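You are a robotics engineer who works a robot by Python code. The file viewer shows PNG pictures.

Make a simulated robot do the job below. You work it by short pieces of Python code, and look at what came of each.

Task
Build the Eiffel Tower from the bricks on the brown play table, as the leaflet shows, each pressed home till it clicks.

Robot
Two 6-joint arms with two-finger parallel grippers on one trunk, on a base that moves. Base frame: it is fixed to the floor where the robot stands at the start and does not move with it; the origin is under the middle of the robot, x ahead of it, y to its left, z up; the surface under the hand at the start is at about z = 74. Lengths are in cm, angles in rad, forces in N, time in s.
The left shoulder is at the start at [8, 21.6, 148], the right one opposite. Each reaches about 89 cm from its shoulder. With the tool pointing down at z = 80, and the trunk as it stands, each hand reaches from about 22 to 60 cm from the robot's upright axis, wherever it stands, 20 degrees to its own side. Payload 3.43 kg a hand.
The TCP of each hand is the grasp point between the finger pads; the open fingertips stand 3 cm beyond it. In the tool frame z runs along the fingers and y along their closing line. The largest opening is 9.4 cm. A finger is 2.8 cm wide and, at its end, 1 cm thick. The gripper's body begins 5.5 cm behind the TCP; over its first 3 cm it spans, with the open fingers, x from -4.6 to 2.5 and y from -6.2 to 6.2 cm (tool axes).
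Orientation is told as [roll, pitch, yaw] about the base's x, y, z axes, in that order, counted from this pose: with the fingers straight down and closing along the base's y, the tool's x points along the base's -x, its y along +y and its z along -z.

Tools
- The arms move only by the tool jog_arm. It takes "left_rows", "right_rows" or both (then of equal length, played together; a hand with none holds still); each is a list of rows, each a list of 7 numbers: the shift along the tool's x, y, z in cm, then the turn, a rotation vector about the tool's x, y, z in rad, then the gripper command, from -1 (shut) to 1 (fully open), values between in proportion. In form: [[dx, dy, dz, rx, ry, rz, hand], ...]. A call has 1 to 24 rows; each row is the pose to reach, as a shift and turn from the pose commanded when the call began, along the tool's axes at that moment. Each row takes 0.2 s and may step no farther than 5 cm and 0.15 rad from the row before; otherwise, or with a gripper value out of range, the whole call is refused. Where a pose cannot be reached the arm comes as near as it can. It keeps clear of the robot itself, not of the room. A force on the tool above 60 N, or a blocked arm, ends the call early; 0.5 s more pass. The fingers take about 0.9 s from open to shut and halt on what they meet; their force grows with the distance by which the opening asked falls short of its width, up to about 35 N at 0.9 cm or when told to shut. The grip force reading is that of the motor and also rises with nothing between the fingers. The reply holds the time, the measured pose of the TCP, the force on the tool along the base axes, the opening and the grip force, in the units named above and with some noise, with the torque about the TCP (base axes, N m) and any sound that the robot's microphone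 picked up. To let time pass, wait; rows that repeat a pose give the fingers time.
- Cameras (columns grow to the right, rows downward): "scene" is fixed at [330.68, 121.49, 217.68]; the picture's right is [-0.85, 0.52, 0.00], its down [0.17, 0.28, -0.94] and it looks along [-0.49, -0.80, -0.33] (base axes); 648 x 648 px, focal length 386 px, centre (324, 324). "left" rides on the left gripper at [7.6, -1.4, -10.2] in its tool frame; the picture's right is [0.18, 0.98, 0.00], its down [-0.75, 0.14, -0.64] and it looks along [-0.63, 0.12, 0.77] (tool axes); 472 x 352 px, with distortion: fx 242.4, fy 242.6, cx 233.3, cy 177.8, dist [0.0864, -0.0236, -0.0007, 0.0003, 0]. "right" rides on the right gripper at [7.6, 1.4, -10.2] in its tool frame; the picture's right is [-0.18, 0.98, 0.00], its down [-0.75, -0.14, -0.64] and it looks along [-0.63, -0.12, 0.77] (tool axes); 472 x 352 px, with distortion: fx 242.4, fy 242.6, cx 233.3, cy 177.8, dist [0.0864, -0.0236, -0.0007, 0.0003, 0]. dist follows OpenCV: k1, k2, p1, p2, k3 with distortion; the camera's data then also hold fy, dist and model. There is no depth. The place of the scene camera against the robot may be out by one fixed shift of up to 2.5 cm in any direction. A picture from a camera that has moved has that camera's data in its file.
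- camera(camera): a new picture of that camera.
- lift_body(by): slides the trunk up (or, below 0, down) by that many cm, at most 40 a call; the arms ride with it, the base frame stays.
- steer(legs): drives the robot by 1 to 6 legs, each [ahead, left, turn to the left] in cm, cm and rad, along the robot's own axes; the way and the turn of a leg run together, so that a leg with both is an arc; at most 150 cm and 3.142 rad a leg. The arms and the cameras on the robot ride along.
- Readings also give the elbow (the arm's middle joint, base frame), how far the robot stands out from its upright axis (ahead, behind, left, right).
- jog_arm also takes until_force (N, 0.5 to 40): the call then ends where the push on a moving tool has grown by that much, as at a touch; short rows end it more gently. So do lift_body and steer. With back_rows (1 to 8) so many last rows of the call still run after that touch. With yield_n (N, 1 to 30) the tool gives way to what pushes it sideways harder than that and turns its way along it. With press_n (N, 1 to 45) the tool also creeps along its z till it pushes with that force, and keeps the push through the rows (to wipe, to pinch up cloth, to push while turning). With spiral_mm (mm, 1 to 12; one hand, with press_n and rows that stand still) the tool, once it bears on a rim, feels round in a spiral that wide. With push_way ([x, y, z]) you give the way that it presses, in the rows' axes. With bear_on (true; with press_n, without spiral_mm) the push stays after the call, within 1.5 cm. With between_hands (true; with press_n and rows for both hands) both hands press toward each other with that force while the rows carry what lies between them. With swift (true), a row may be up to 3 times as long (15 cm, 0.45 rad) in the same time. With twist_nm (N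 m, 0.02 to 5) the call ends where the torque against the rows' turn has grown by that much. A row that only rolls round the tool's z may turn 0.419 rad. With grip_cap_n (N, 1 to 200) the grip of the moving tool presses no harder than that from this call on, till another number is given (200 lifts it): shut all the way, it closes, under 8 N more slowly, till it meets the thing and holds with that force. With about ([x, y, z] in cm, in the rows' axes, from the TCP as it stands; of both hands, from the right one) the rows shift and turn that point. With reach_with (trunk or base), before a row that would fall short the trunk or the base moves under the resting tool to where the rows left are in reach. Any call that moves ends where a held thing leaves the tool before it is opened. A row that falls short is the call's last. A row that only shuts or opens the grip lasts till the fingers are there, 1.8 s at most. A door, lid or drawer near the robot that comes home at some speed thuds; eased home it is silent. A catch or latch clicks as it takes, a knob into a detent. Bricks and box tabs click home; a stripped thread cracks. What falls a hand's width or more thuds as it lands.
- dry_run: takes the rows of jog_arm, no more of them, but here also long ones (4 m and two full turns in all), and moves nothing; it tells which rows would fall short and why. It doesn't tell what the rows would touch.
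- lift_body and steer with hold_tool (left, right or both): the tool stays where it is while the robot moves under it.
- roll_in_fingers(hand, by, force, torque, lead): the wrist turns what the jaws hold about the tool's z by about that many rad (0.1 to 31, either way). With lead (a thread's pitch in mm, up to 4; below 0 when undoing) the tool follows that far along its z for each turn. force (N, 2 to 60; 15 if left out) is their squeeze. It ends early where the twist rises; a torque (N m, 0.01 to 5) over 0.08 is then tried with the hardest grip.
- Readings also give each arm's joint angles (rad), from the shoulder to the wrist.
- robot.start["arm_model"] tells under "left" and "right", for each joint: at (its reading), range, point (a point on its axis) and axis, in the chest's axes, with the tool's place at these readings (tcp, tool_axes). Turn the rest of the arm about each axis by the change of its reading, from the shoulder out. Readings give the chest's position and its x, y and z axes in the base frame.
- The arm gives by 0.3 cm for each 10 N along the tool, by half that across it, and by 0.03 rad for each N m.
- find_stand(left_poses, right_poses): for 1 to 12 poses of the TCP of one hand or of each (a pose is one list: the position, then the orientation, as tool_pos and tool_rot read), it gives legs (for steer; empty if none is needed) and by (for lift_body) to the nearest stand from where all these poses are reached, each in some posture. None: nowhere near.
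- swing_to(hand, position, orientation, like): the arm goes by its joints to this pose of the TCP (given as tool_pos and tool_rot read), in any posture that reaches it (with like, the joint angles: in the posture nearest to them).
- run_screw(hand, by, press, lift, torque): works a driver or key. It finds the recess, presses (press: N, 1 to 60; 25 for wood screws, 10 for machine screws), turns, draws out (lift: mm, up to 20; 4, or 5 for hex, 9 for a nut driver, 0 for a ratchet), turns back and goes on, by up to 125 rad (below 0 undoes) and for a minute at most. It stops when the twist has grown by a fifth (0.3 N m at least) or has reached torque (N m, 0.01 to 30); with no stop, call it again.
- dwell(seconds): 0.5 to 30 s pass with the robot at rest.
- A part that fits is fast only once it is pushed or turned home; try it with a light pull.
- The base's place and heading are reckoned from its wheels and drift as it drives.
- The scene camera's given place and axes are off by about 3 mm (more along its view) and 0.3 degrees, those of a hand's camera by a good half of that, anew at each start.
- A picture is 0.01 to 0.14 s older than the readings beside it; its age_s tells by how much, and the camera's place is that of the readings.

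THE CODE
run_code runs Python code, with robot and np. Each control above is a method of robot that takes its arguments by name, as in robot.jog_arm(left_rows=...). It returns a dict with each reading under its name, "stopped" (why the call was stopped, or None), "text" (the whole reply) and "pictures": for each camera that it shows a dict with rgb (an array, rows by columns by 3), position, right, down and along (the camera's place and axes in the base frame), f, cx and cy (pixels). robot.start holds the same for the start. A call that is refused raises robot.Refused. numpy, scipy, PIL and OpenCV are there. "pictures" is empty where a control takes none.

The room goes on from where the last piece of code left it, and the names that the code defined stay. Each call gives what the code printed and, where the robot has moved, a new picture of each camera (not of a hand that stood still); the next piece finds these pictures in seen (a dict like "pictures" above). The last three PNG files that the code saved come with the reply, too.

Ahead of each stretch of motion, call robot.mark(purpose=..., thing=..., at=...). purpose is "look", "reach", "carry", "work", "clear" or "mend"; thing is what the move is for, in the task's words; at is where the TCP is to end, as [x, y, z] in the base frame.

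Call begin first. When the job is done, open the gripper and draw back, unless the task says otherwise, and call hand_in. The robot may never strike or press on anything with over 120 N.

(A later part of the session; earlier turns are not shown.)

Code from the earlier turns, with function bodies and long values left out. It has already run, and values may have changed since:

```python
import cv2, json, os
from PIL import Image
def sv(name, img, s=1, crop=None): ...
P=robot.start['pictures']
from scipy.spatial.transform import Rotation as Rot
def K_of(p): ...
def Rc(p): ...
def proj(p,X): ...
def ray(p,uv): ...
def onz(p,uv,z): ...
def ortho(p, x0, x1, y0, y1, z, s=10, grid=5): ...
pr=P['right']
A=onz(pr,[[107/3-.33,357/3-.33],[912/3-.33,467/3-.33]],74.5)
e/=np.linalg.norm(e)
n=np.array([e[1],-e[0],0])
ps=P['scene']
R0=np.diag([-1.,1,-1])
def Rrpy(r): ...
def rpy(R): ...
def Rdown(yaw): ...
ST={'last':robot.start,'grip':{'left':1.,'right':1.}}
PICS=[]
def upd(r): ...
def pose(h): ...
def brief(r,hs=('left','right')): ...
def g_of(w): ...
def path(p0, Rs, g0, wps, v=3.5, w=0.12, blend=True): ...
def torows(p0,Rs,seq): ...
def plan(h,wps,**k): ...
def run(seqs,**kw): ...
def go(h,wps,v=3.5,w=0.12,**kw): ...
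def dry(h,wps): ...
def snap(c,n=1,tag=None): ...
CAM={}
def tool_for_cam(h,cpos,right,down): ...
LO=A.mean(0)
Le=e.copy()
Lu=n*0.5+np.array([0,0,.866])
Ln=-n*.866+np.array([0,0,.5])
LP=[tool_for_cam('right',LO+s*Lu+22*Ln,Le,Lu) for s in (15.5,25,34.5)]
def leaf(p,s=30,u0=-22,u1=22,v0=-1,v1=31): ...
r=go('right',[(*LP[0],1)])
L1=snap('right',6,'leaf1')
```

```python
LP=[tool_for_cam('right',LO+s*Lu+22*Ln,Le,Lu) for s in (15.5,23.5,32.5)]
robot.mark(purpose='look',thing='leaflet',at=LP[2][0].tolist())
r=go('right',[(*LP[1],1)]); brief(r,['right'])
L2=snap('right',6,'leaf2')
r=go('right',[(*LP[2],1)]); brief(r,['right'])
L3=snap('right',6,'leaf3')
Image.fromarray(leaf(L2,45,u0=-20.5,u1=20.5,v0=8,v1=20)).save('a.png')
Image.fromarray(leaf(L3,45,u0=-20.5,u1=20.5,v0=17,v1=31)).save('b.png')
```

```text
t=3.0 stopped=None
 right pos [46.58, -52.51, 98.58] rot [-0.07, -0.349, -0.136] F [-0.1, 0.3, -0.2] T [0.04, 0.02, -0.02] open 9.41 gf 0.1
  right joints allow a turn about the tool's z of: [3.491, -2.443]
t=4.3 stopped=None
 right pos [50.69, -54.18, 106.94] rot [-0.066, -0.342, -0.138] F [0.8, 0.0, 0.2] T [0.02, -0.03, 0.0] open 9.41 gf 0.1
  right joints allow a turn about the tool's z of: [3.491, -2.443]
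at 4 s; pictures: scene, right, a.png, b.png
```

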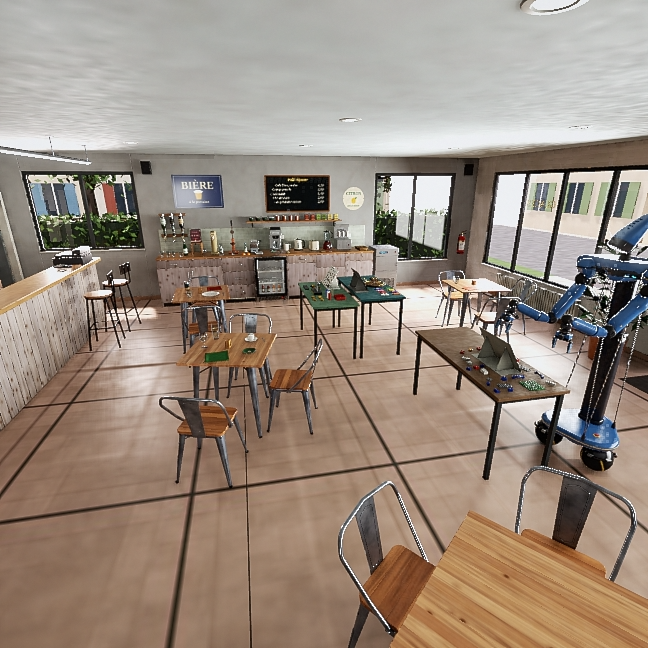

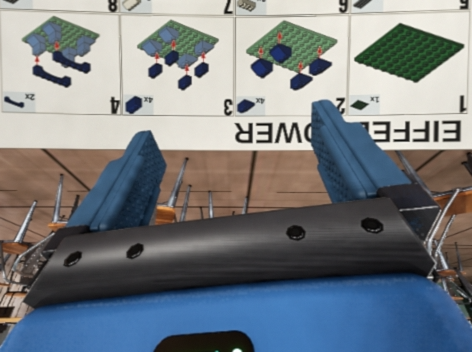

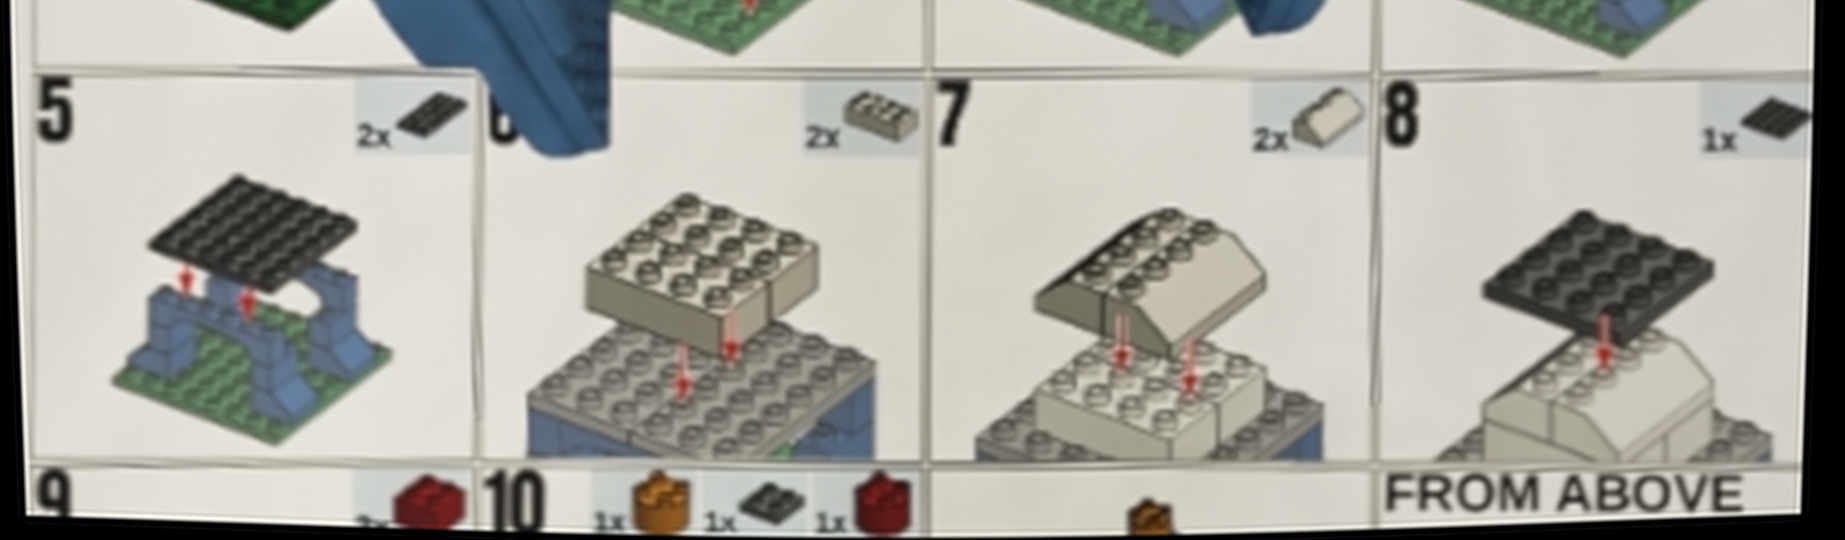

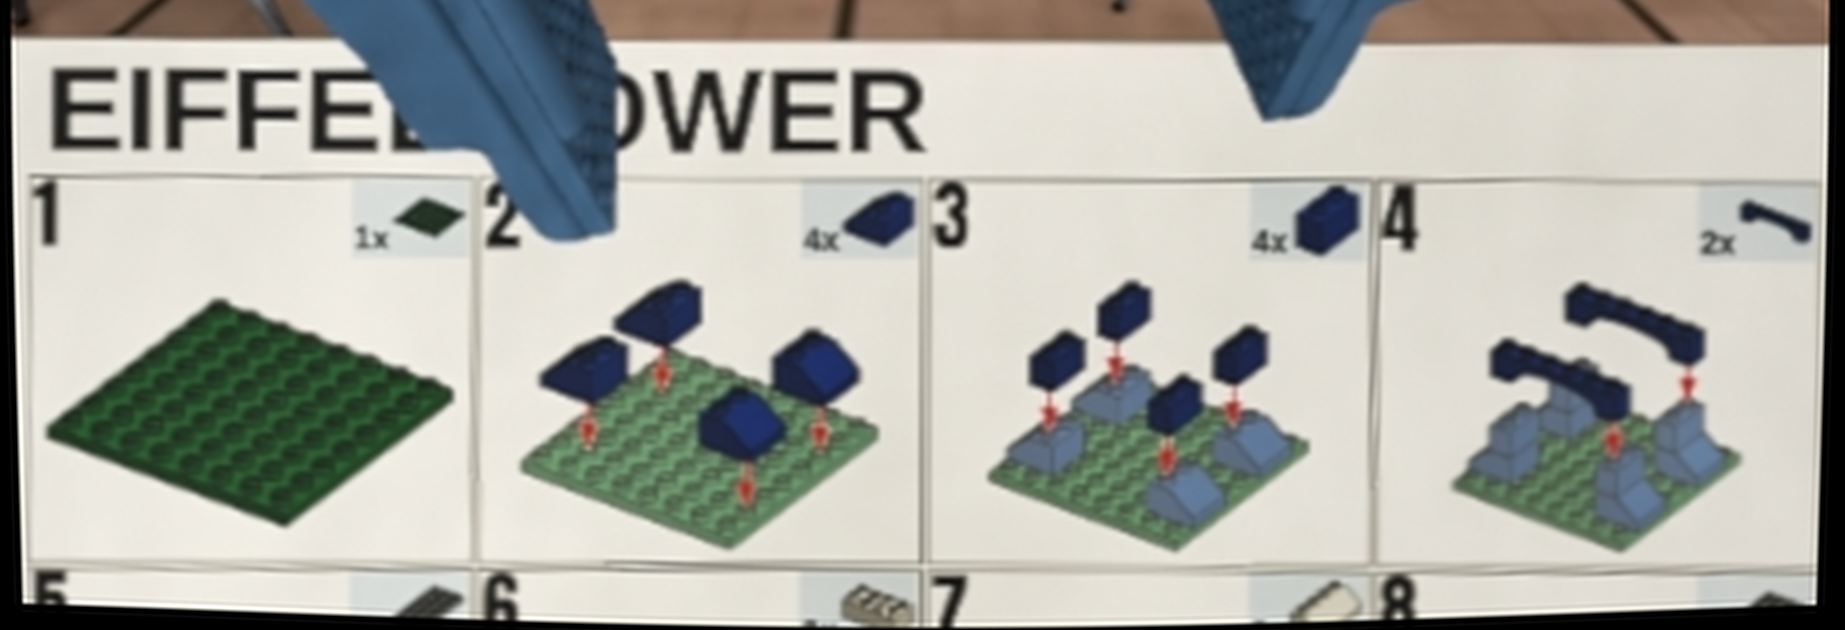

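```python
def gam(im,g=0.6): return (255*(im/255.)**g).astype(np.uint8)
Image.fromarray(gam(leaf(L3,60,u0=-20.5,u1=10,v0=17.5,v1=27))).save('a.png')
Image.fromarray(gam(leaf(L2,60,u0=-10.5,u1=20,v0=9,v1=18.5))).save('b.png')
Image.fromarray(gam(leaf(L1,80,u0=-20.5,u1=0,v0=0.5,v1=10))).save('c.png')
```

```text
at 4 s; pictures: a.png, b.png, c.png
```

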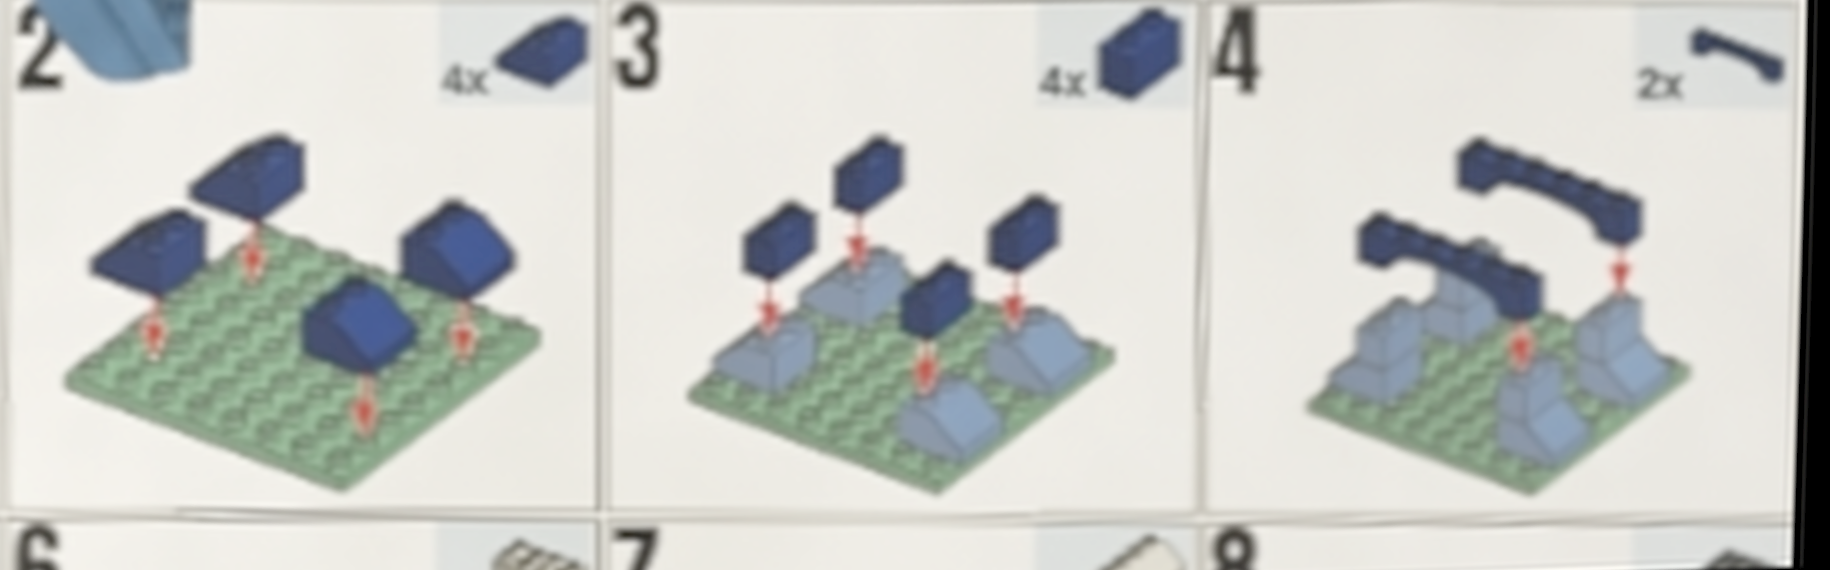

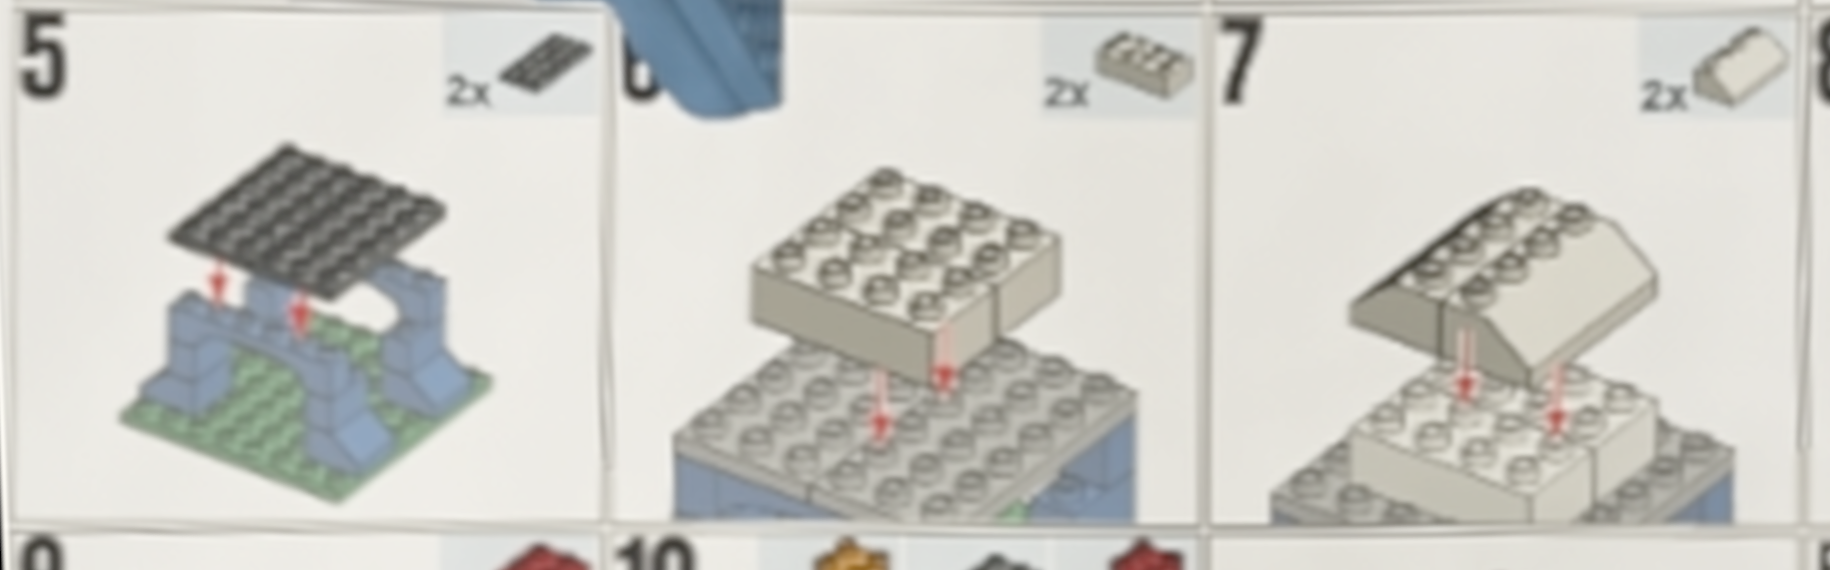

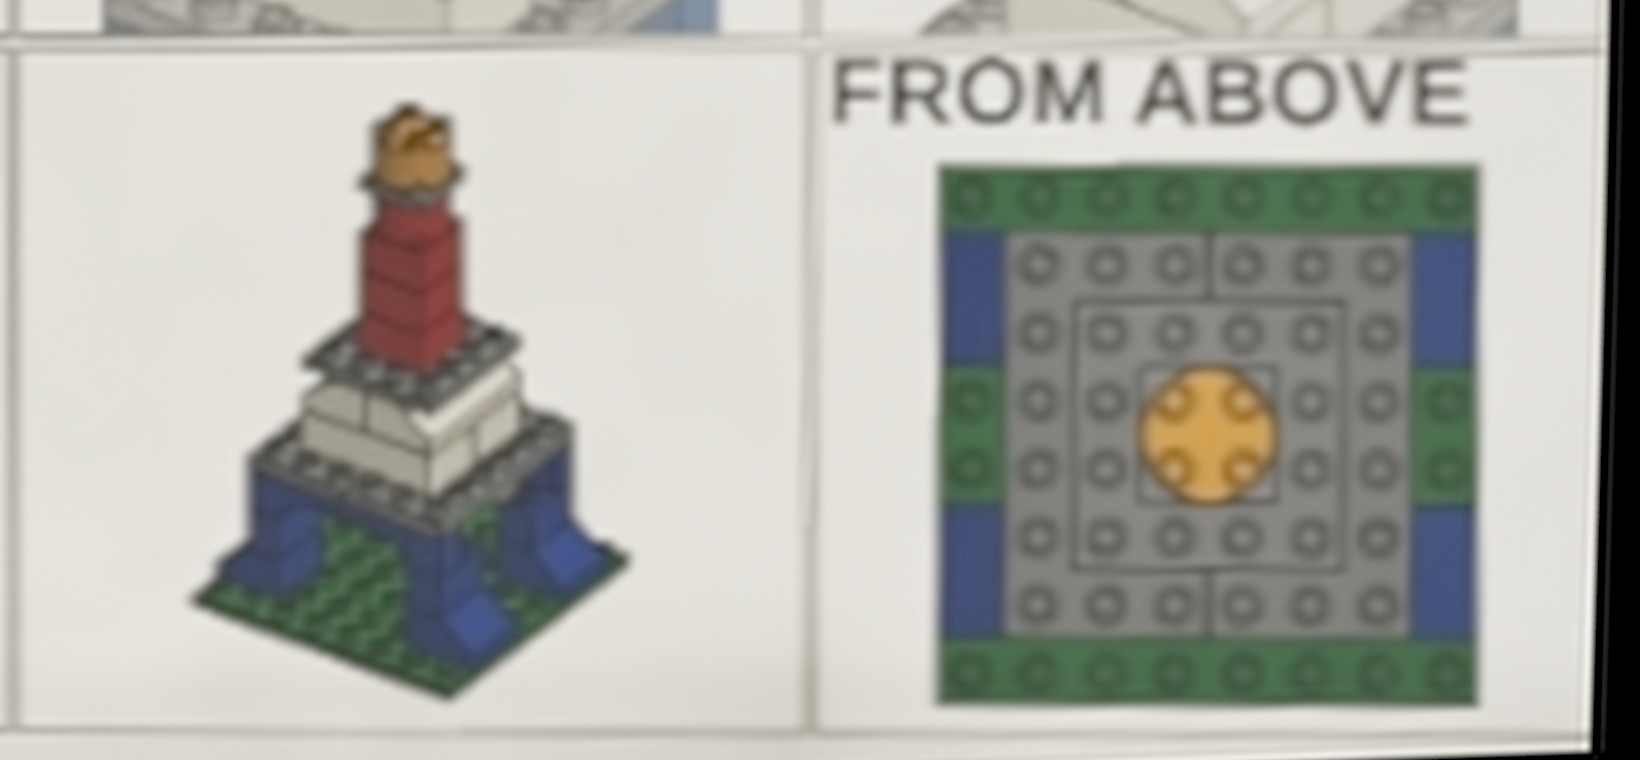

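```python
def camdirs(head,down_deg):
    f=np.array([np.cos(head),np.sin(head),0]); l=np.array([-f[1],f[0],0]); t=np.radians(down_deg)
    along=f*np.cos(t)-np.array([0,0,1])*np.sin(t)
    return l,np.cross(along,l)
HN=np.arctan2(n[1],n[0])
pp,RR=tool_for_cam('right',[49,-55,124],*camdirs(HN,37))
print(pp,rpy(RR)); print(dry('right',[(pp,RR,1)]))
robot.mark(purpose='look',thing='bricks behind the leaflet',at=pp.tolist())
r=go('right',[(pp,RR,1)]); brief(r,['right'])
S1=snap('right',6,'survey')
sv('a.png',S1['rgb'][::-1,::-1],4,(0,130,472,352))
Image.fromarray(ortho(S1,45,105,-105,-10,75,16,5)).save('b.png')
```

```text
[ 58.53136695 -58.41922884 115.78055852] [-0.04100939 -0.22367785 -0.14599496]
every row is in reach
t=6.0 stopped=None
 right pos [58.67, -58.41, 115.76] rot [-0.037, -0.223, -0.155] F [0.5, 0.2, -0.1] T [-0.03, -0.05, 0.02] open 9.41 gf 0.0
  right joints allow a turn about the tool's z of: [3.491, -2.443]
at 6 s; pictures: scene, right, a.png, b.png
```

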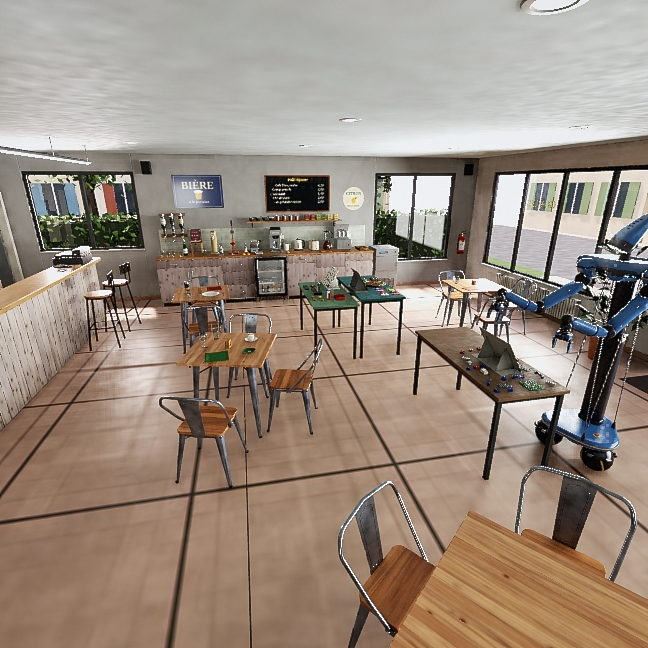

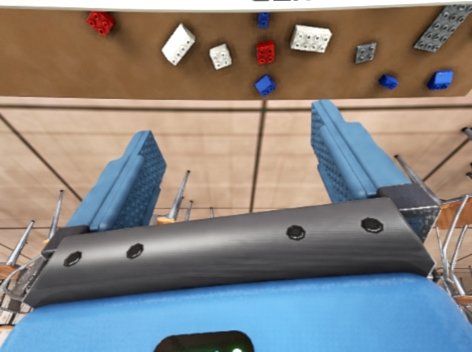

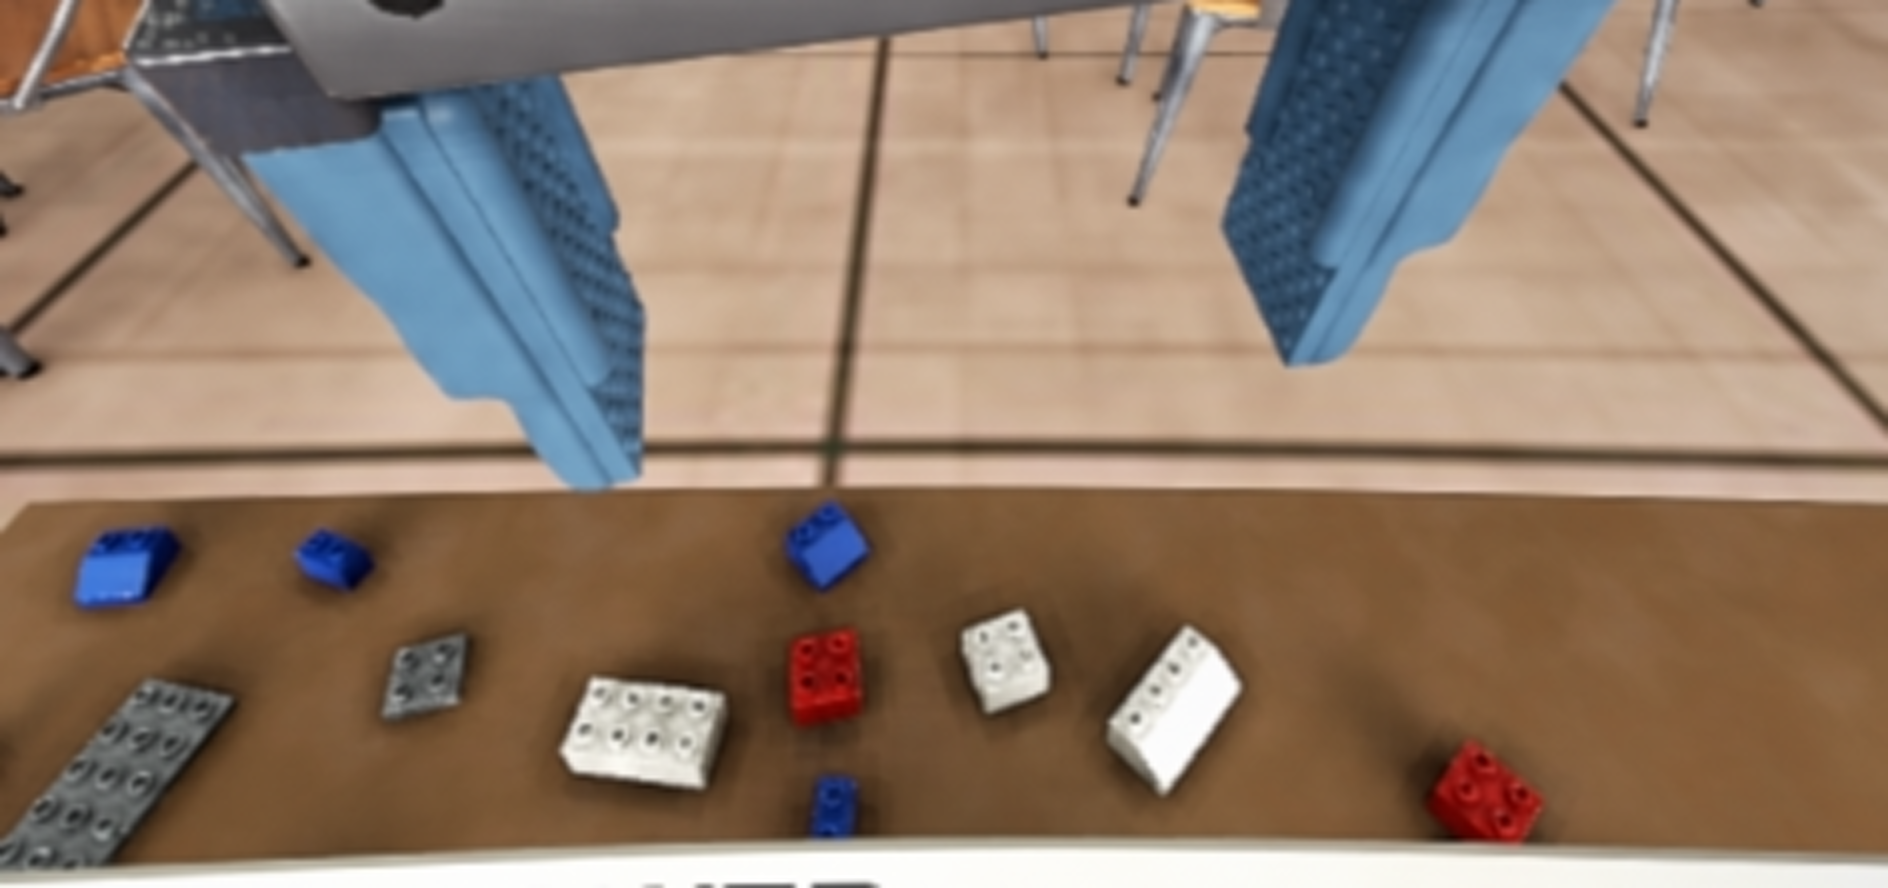

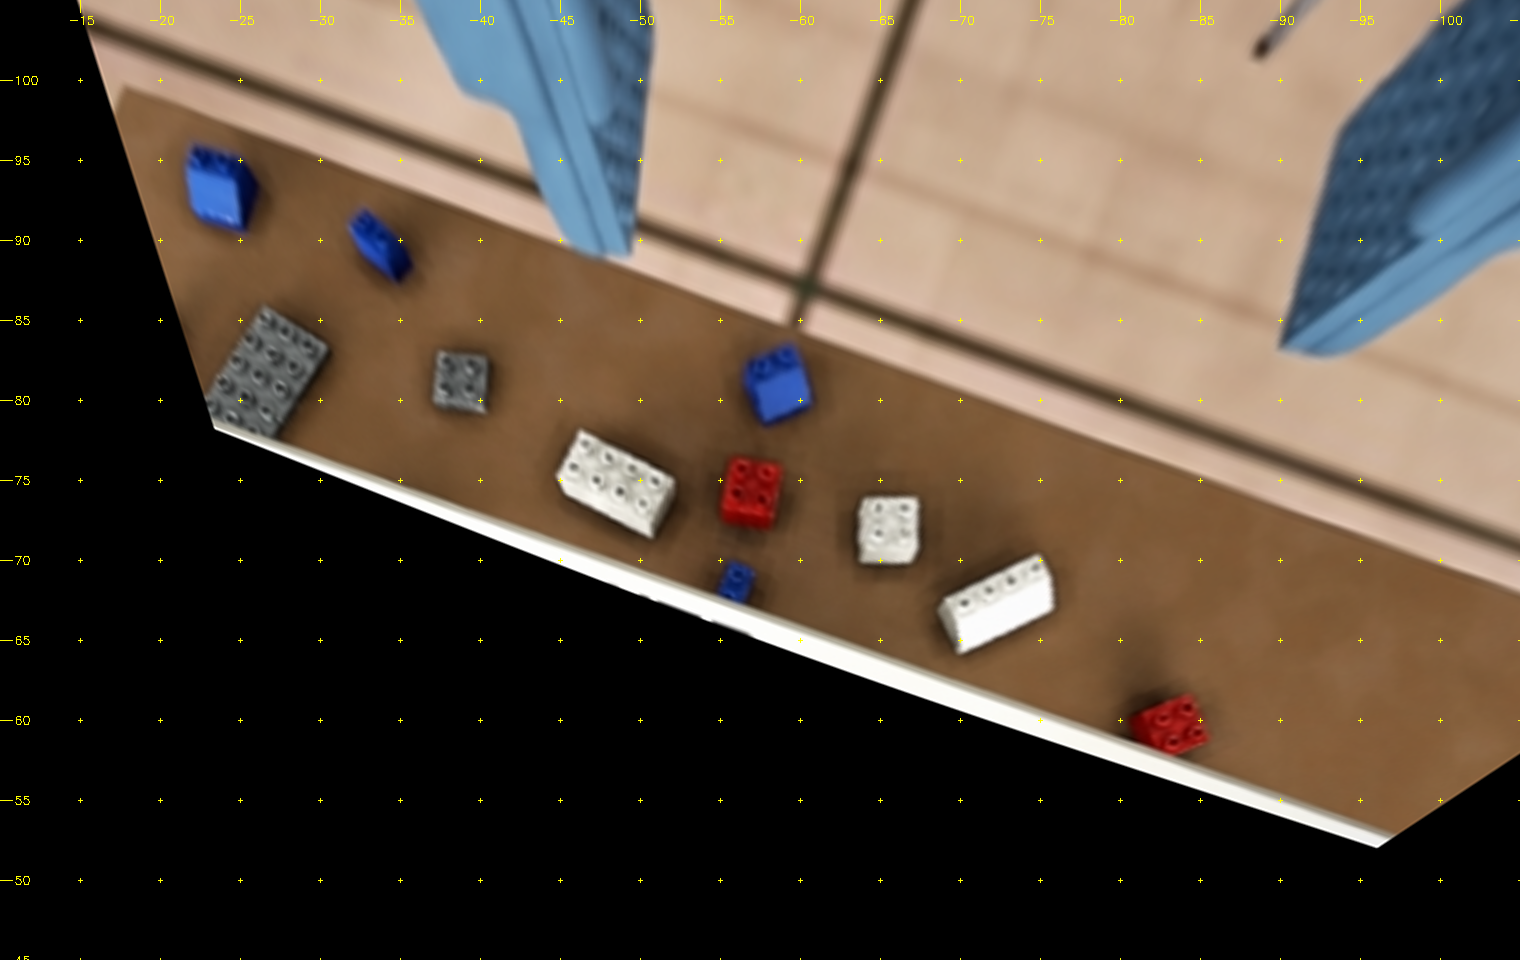

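```python
print(os.cpu_count())
for p in PICS:
    s=p['state']; p0=np.array(s['right_tool_pos']); Rs=Rrpy(s['right_tool_rot'])
    print(p['tag'],(Rs.T@(p['position']-p0)).round(3),(Rs.T@Rc(p).T).T.round(4).tolist())
SC=snap('scene',6,'scene')
Image.fromarray(ortho(SC,-60,70,-70,60,25,6,10)).save('a.png')
sv('b.png',SC['rgb'],6,(500,210,648,480))
sv('c.png',SC['rgb'],12,(440,325,570,410))
try:
    import numba; print('numba')
except Exception as ex: print(ex)
```

```text
2
leaf1 [  7.717   1.498 -10.102] [[-0.1842, 0.9829, 0.0014], [-0.7524, -0.1401, -0.6436], [-0.6324, -0.1196, 0.7654]]
leaf2 [  7.603   1.523 -10.39 ] [[-0.1849, 0.9828, 0.0004], [-0.7544, -0.1417, -0.6409], [-0.6298, -0.1188, 0.7676]]
leaf3 [  7.643   1.519 -10.082] [[-0.1847, 0.9828, -0.0007], [-0.7541, -0.1422, -0.6412], [-0.6303, -0.1179, 0.7673]]
survey [  7.65    1.481 -10.154] [[-0.1839, 0.9829, -0.0025], [-0.7534, -0.1426, -0.6419], [-0.6313, -0.1161, 0.7668]]
No module named 'numba'
at 6 s; pictures: a.png, b.png, c.png
```

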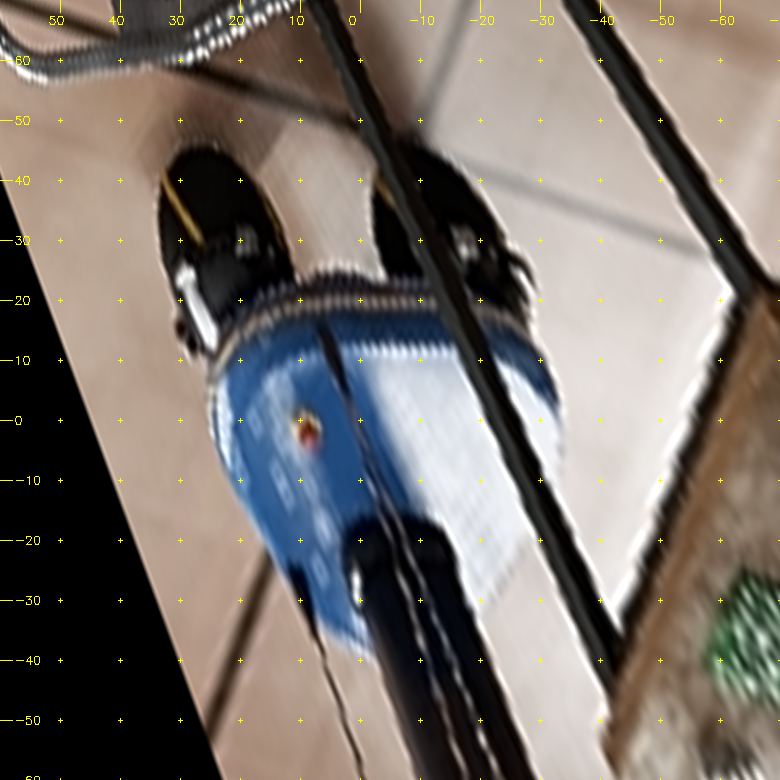

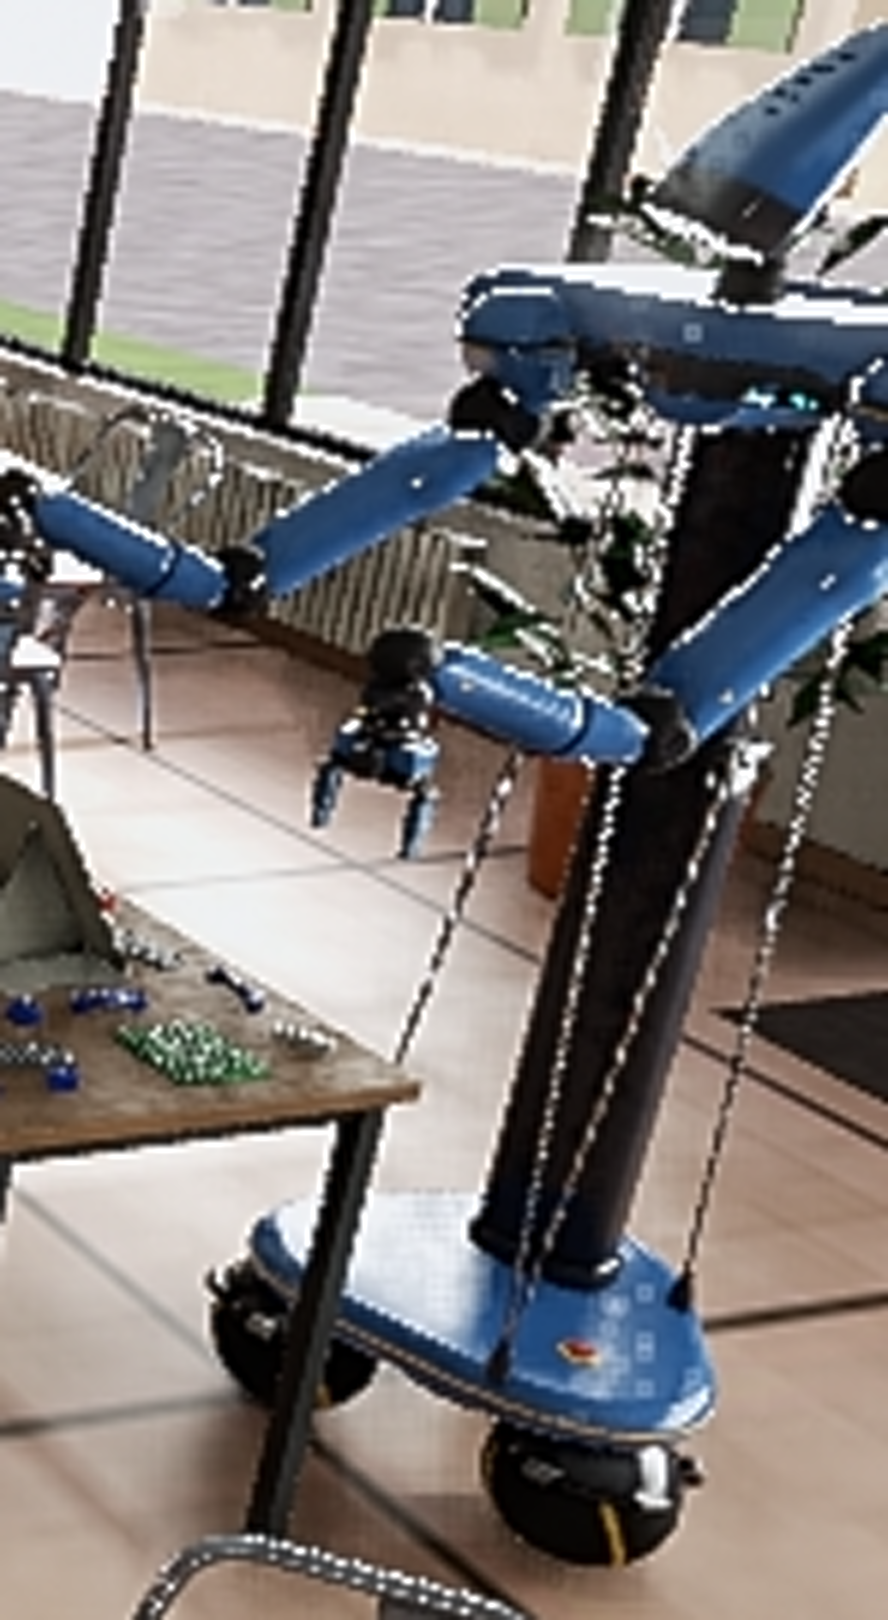

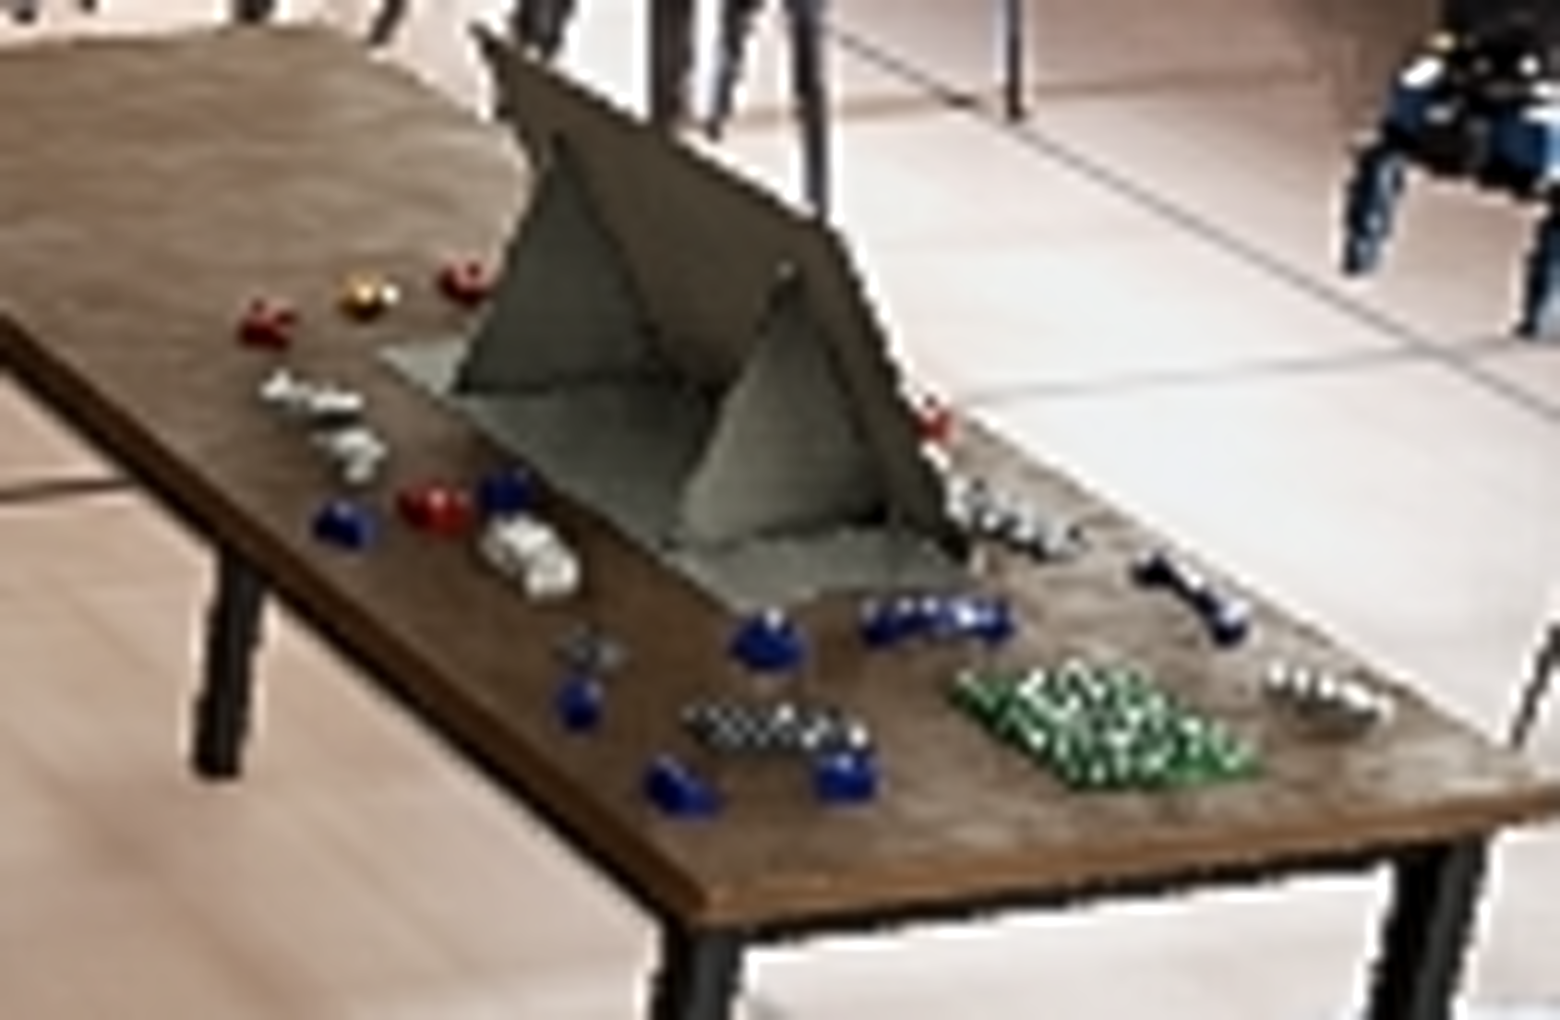

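```python
LOG=[]
C0=np.array([44.2,3.3]); ea=np.array([np.cos(-0.342),np.sin(-0.342)]); eb=np.array([ea[1],-ea[0]])
def tab(p): d=np.asarray(p)[:2]-C0; return np.array([d@ea,d@eb])
def untab(a,b): return C0+a*ea+b*eb
MNT={'left':(np.array([7.6,-1.4,-10.2]),CAM['left'][1]),'right':(np.array([7.62,1.45,-10.2]),None)}
Ms=[Rrpy(p['state']['right_tool_rot']).T@Rc(p).T for p in PICS if p['cam']=='right']+[CAM['right'][1]]
MNT['right']=(MNT['right'][0],Rot.from_matrix(Ms).mean().as_matrix())
print(MNT['right'][1].T.round(4))
# floor map from the scene camera
Image.fromarray(ortho(SC,-80,260,-220,120,3.5,3,20)).save('c.png')
for nm,uv,z in (('chairback',(535,468),88),('chairback2',(630,505),88),('chairback3',(385,483),88),('tablecorner',(470,512),78),('chair_left',(320,340),88),('chairleg',(311,433),3.5)):
    X=onz(SC,[uv],z)[0]; print(nm,X.round(0),tab(X).round(0))
tp=np.array([27,-58,101.]); tR=Rdown(-0.55)
wps=[([44,-57,112],Rrpy([0,-0.1,-0.33]),1),(tp,tR,1)]
print(dry('right',wps))
robot.mark(purpose='reach',thing='blue slope brick',at=[30,-53.5,78])
r=go('right',wps); brief(r,['right'])
S2=snap('right',6,'survey2')
sv('a.png',S2['rgb'][::-1,::-1],4,(0,110,472,352))
Image.fromarray(ortho(S2,5,65,-105,-25,75,18,5)).save('b.png')
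```

```text
[[-0.1843  0.9829  0.    ]
 [-0.7536 -0.1413 -0.642 ]
 [-0.631  -0.1183  0.7667]]
chairback [162.  44.  88.] [ 97. -77.]
chairback2 [149.  79.  88.] [  74. -106.]
chairback3 [231.  13.  88.] [173. -72.]
tablecorner [202.  39.  78.] [137. -87.]
chair_left [ 165. -156.   88.] [167. 109.]
chairleg [ 183. -143.    4.] [180.  91.]
right hand would fall short: row 1, 2 (row 1: joint 5 at its end (1 is at the shoulder); short by 3.9 cm and 0.052 rad; another posture of the arm reaches the last pose; with reach_with the robot looks for a place from which the rows are in reach)
t=7.4 stopped=None
 right pos [47.99, -57.54, 112.67] rot [-0.006, -0.141, -0.279] F [-0.6, -0.2, 0.1] T [0.02, -0.02, -0.04] open 9.41 gf 0.0
  right hand out of reach, approached as far as the arm can: row 5 (row 5: joint 5 at its end (1 is at the shoulder); short by 3.3 cm and 0.052 rad)
  right joints allow a turn about the tool's z of: [3.316, -2.443]
at 7 s; pictures: scene, right, c.png, a.png, b.png
```

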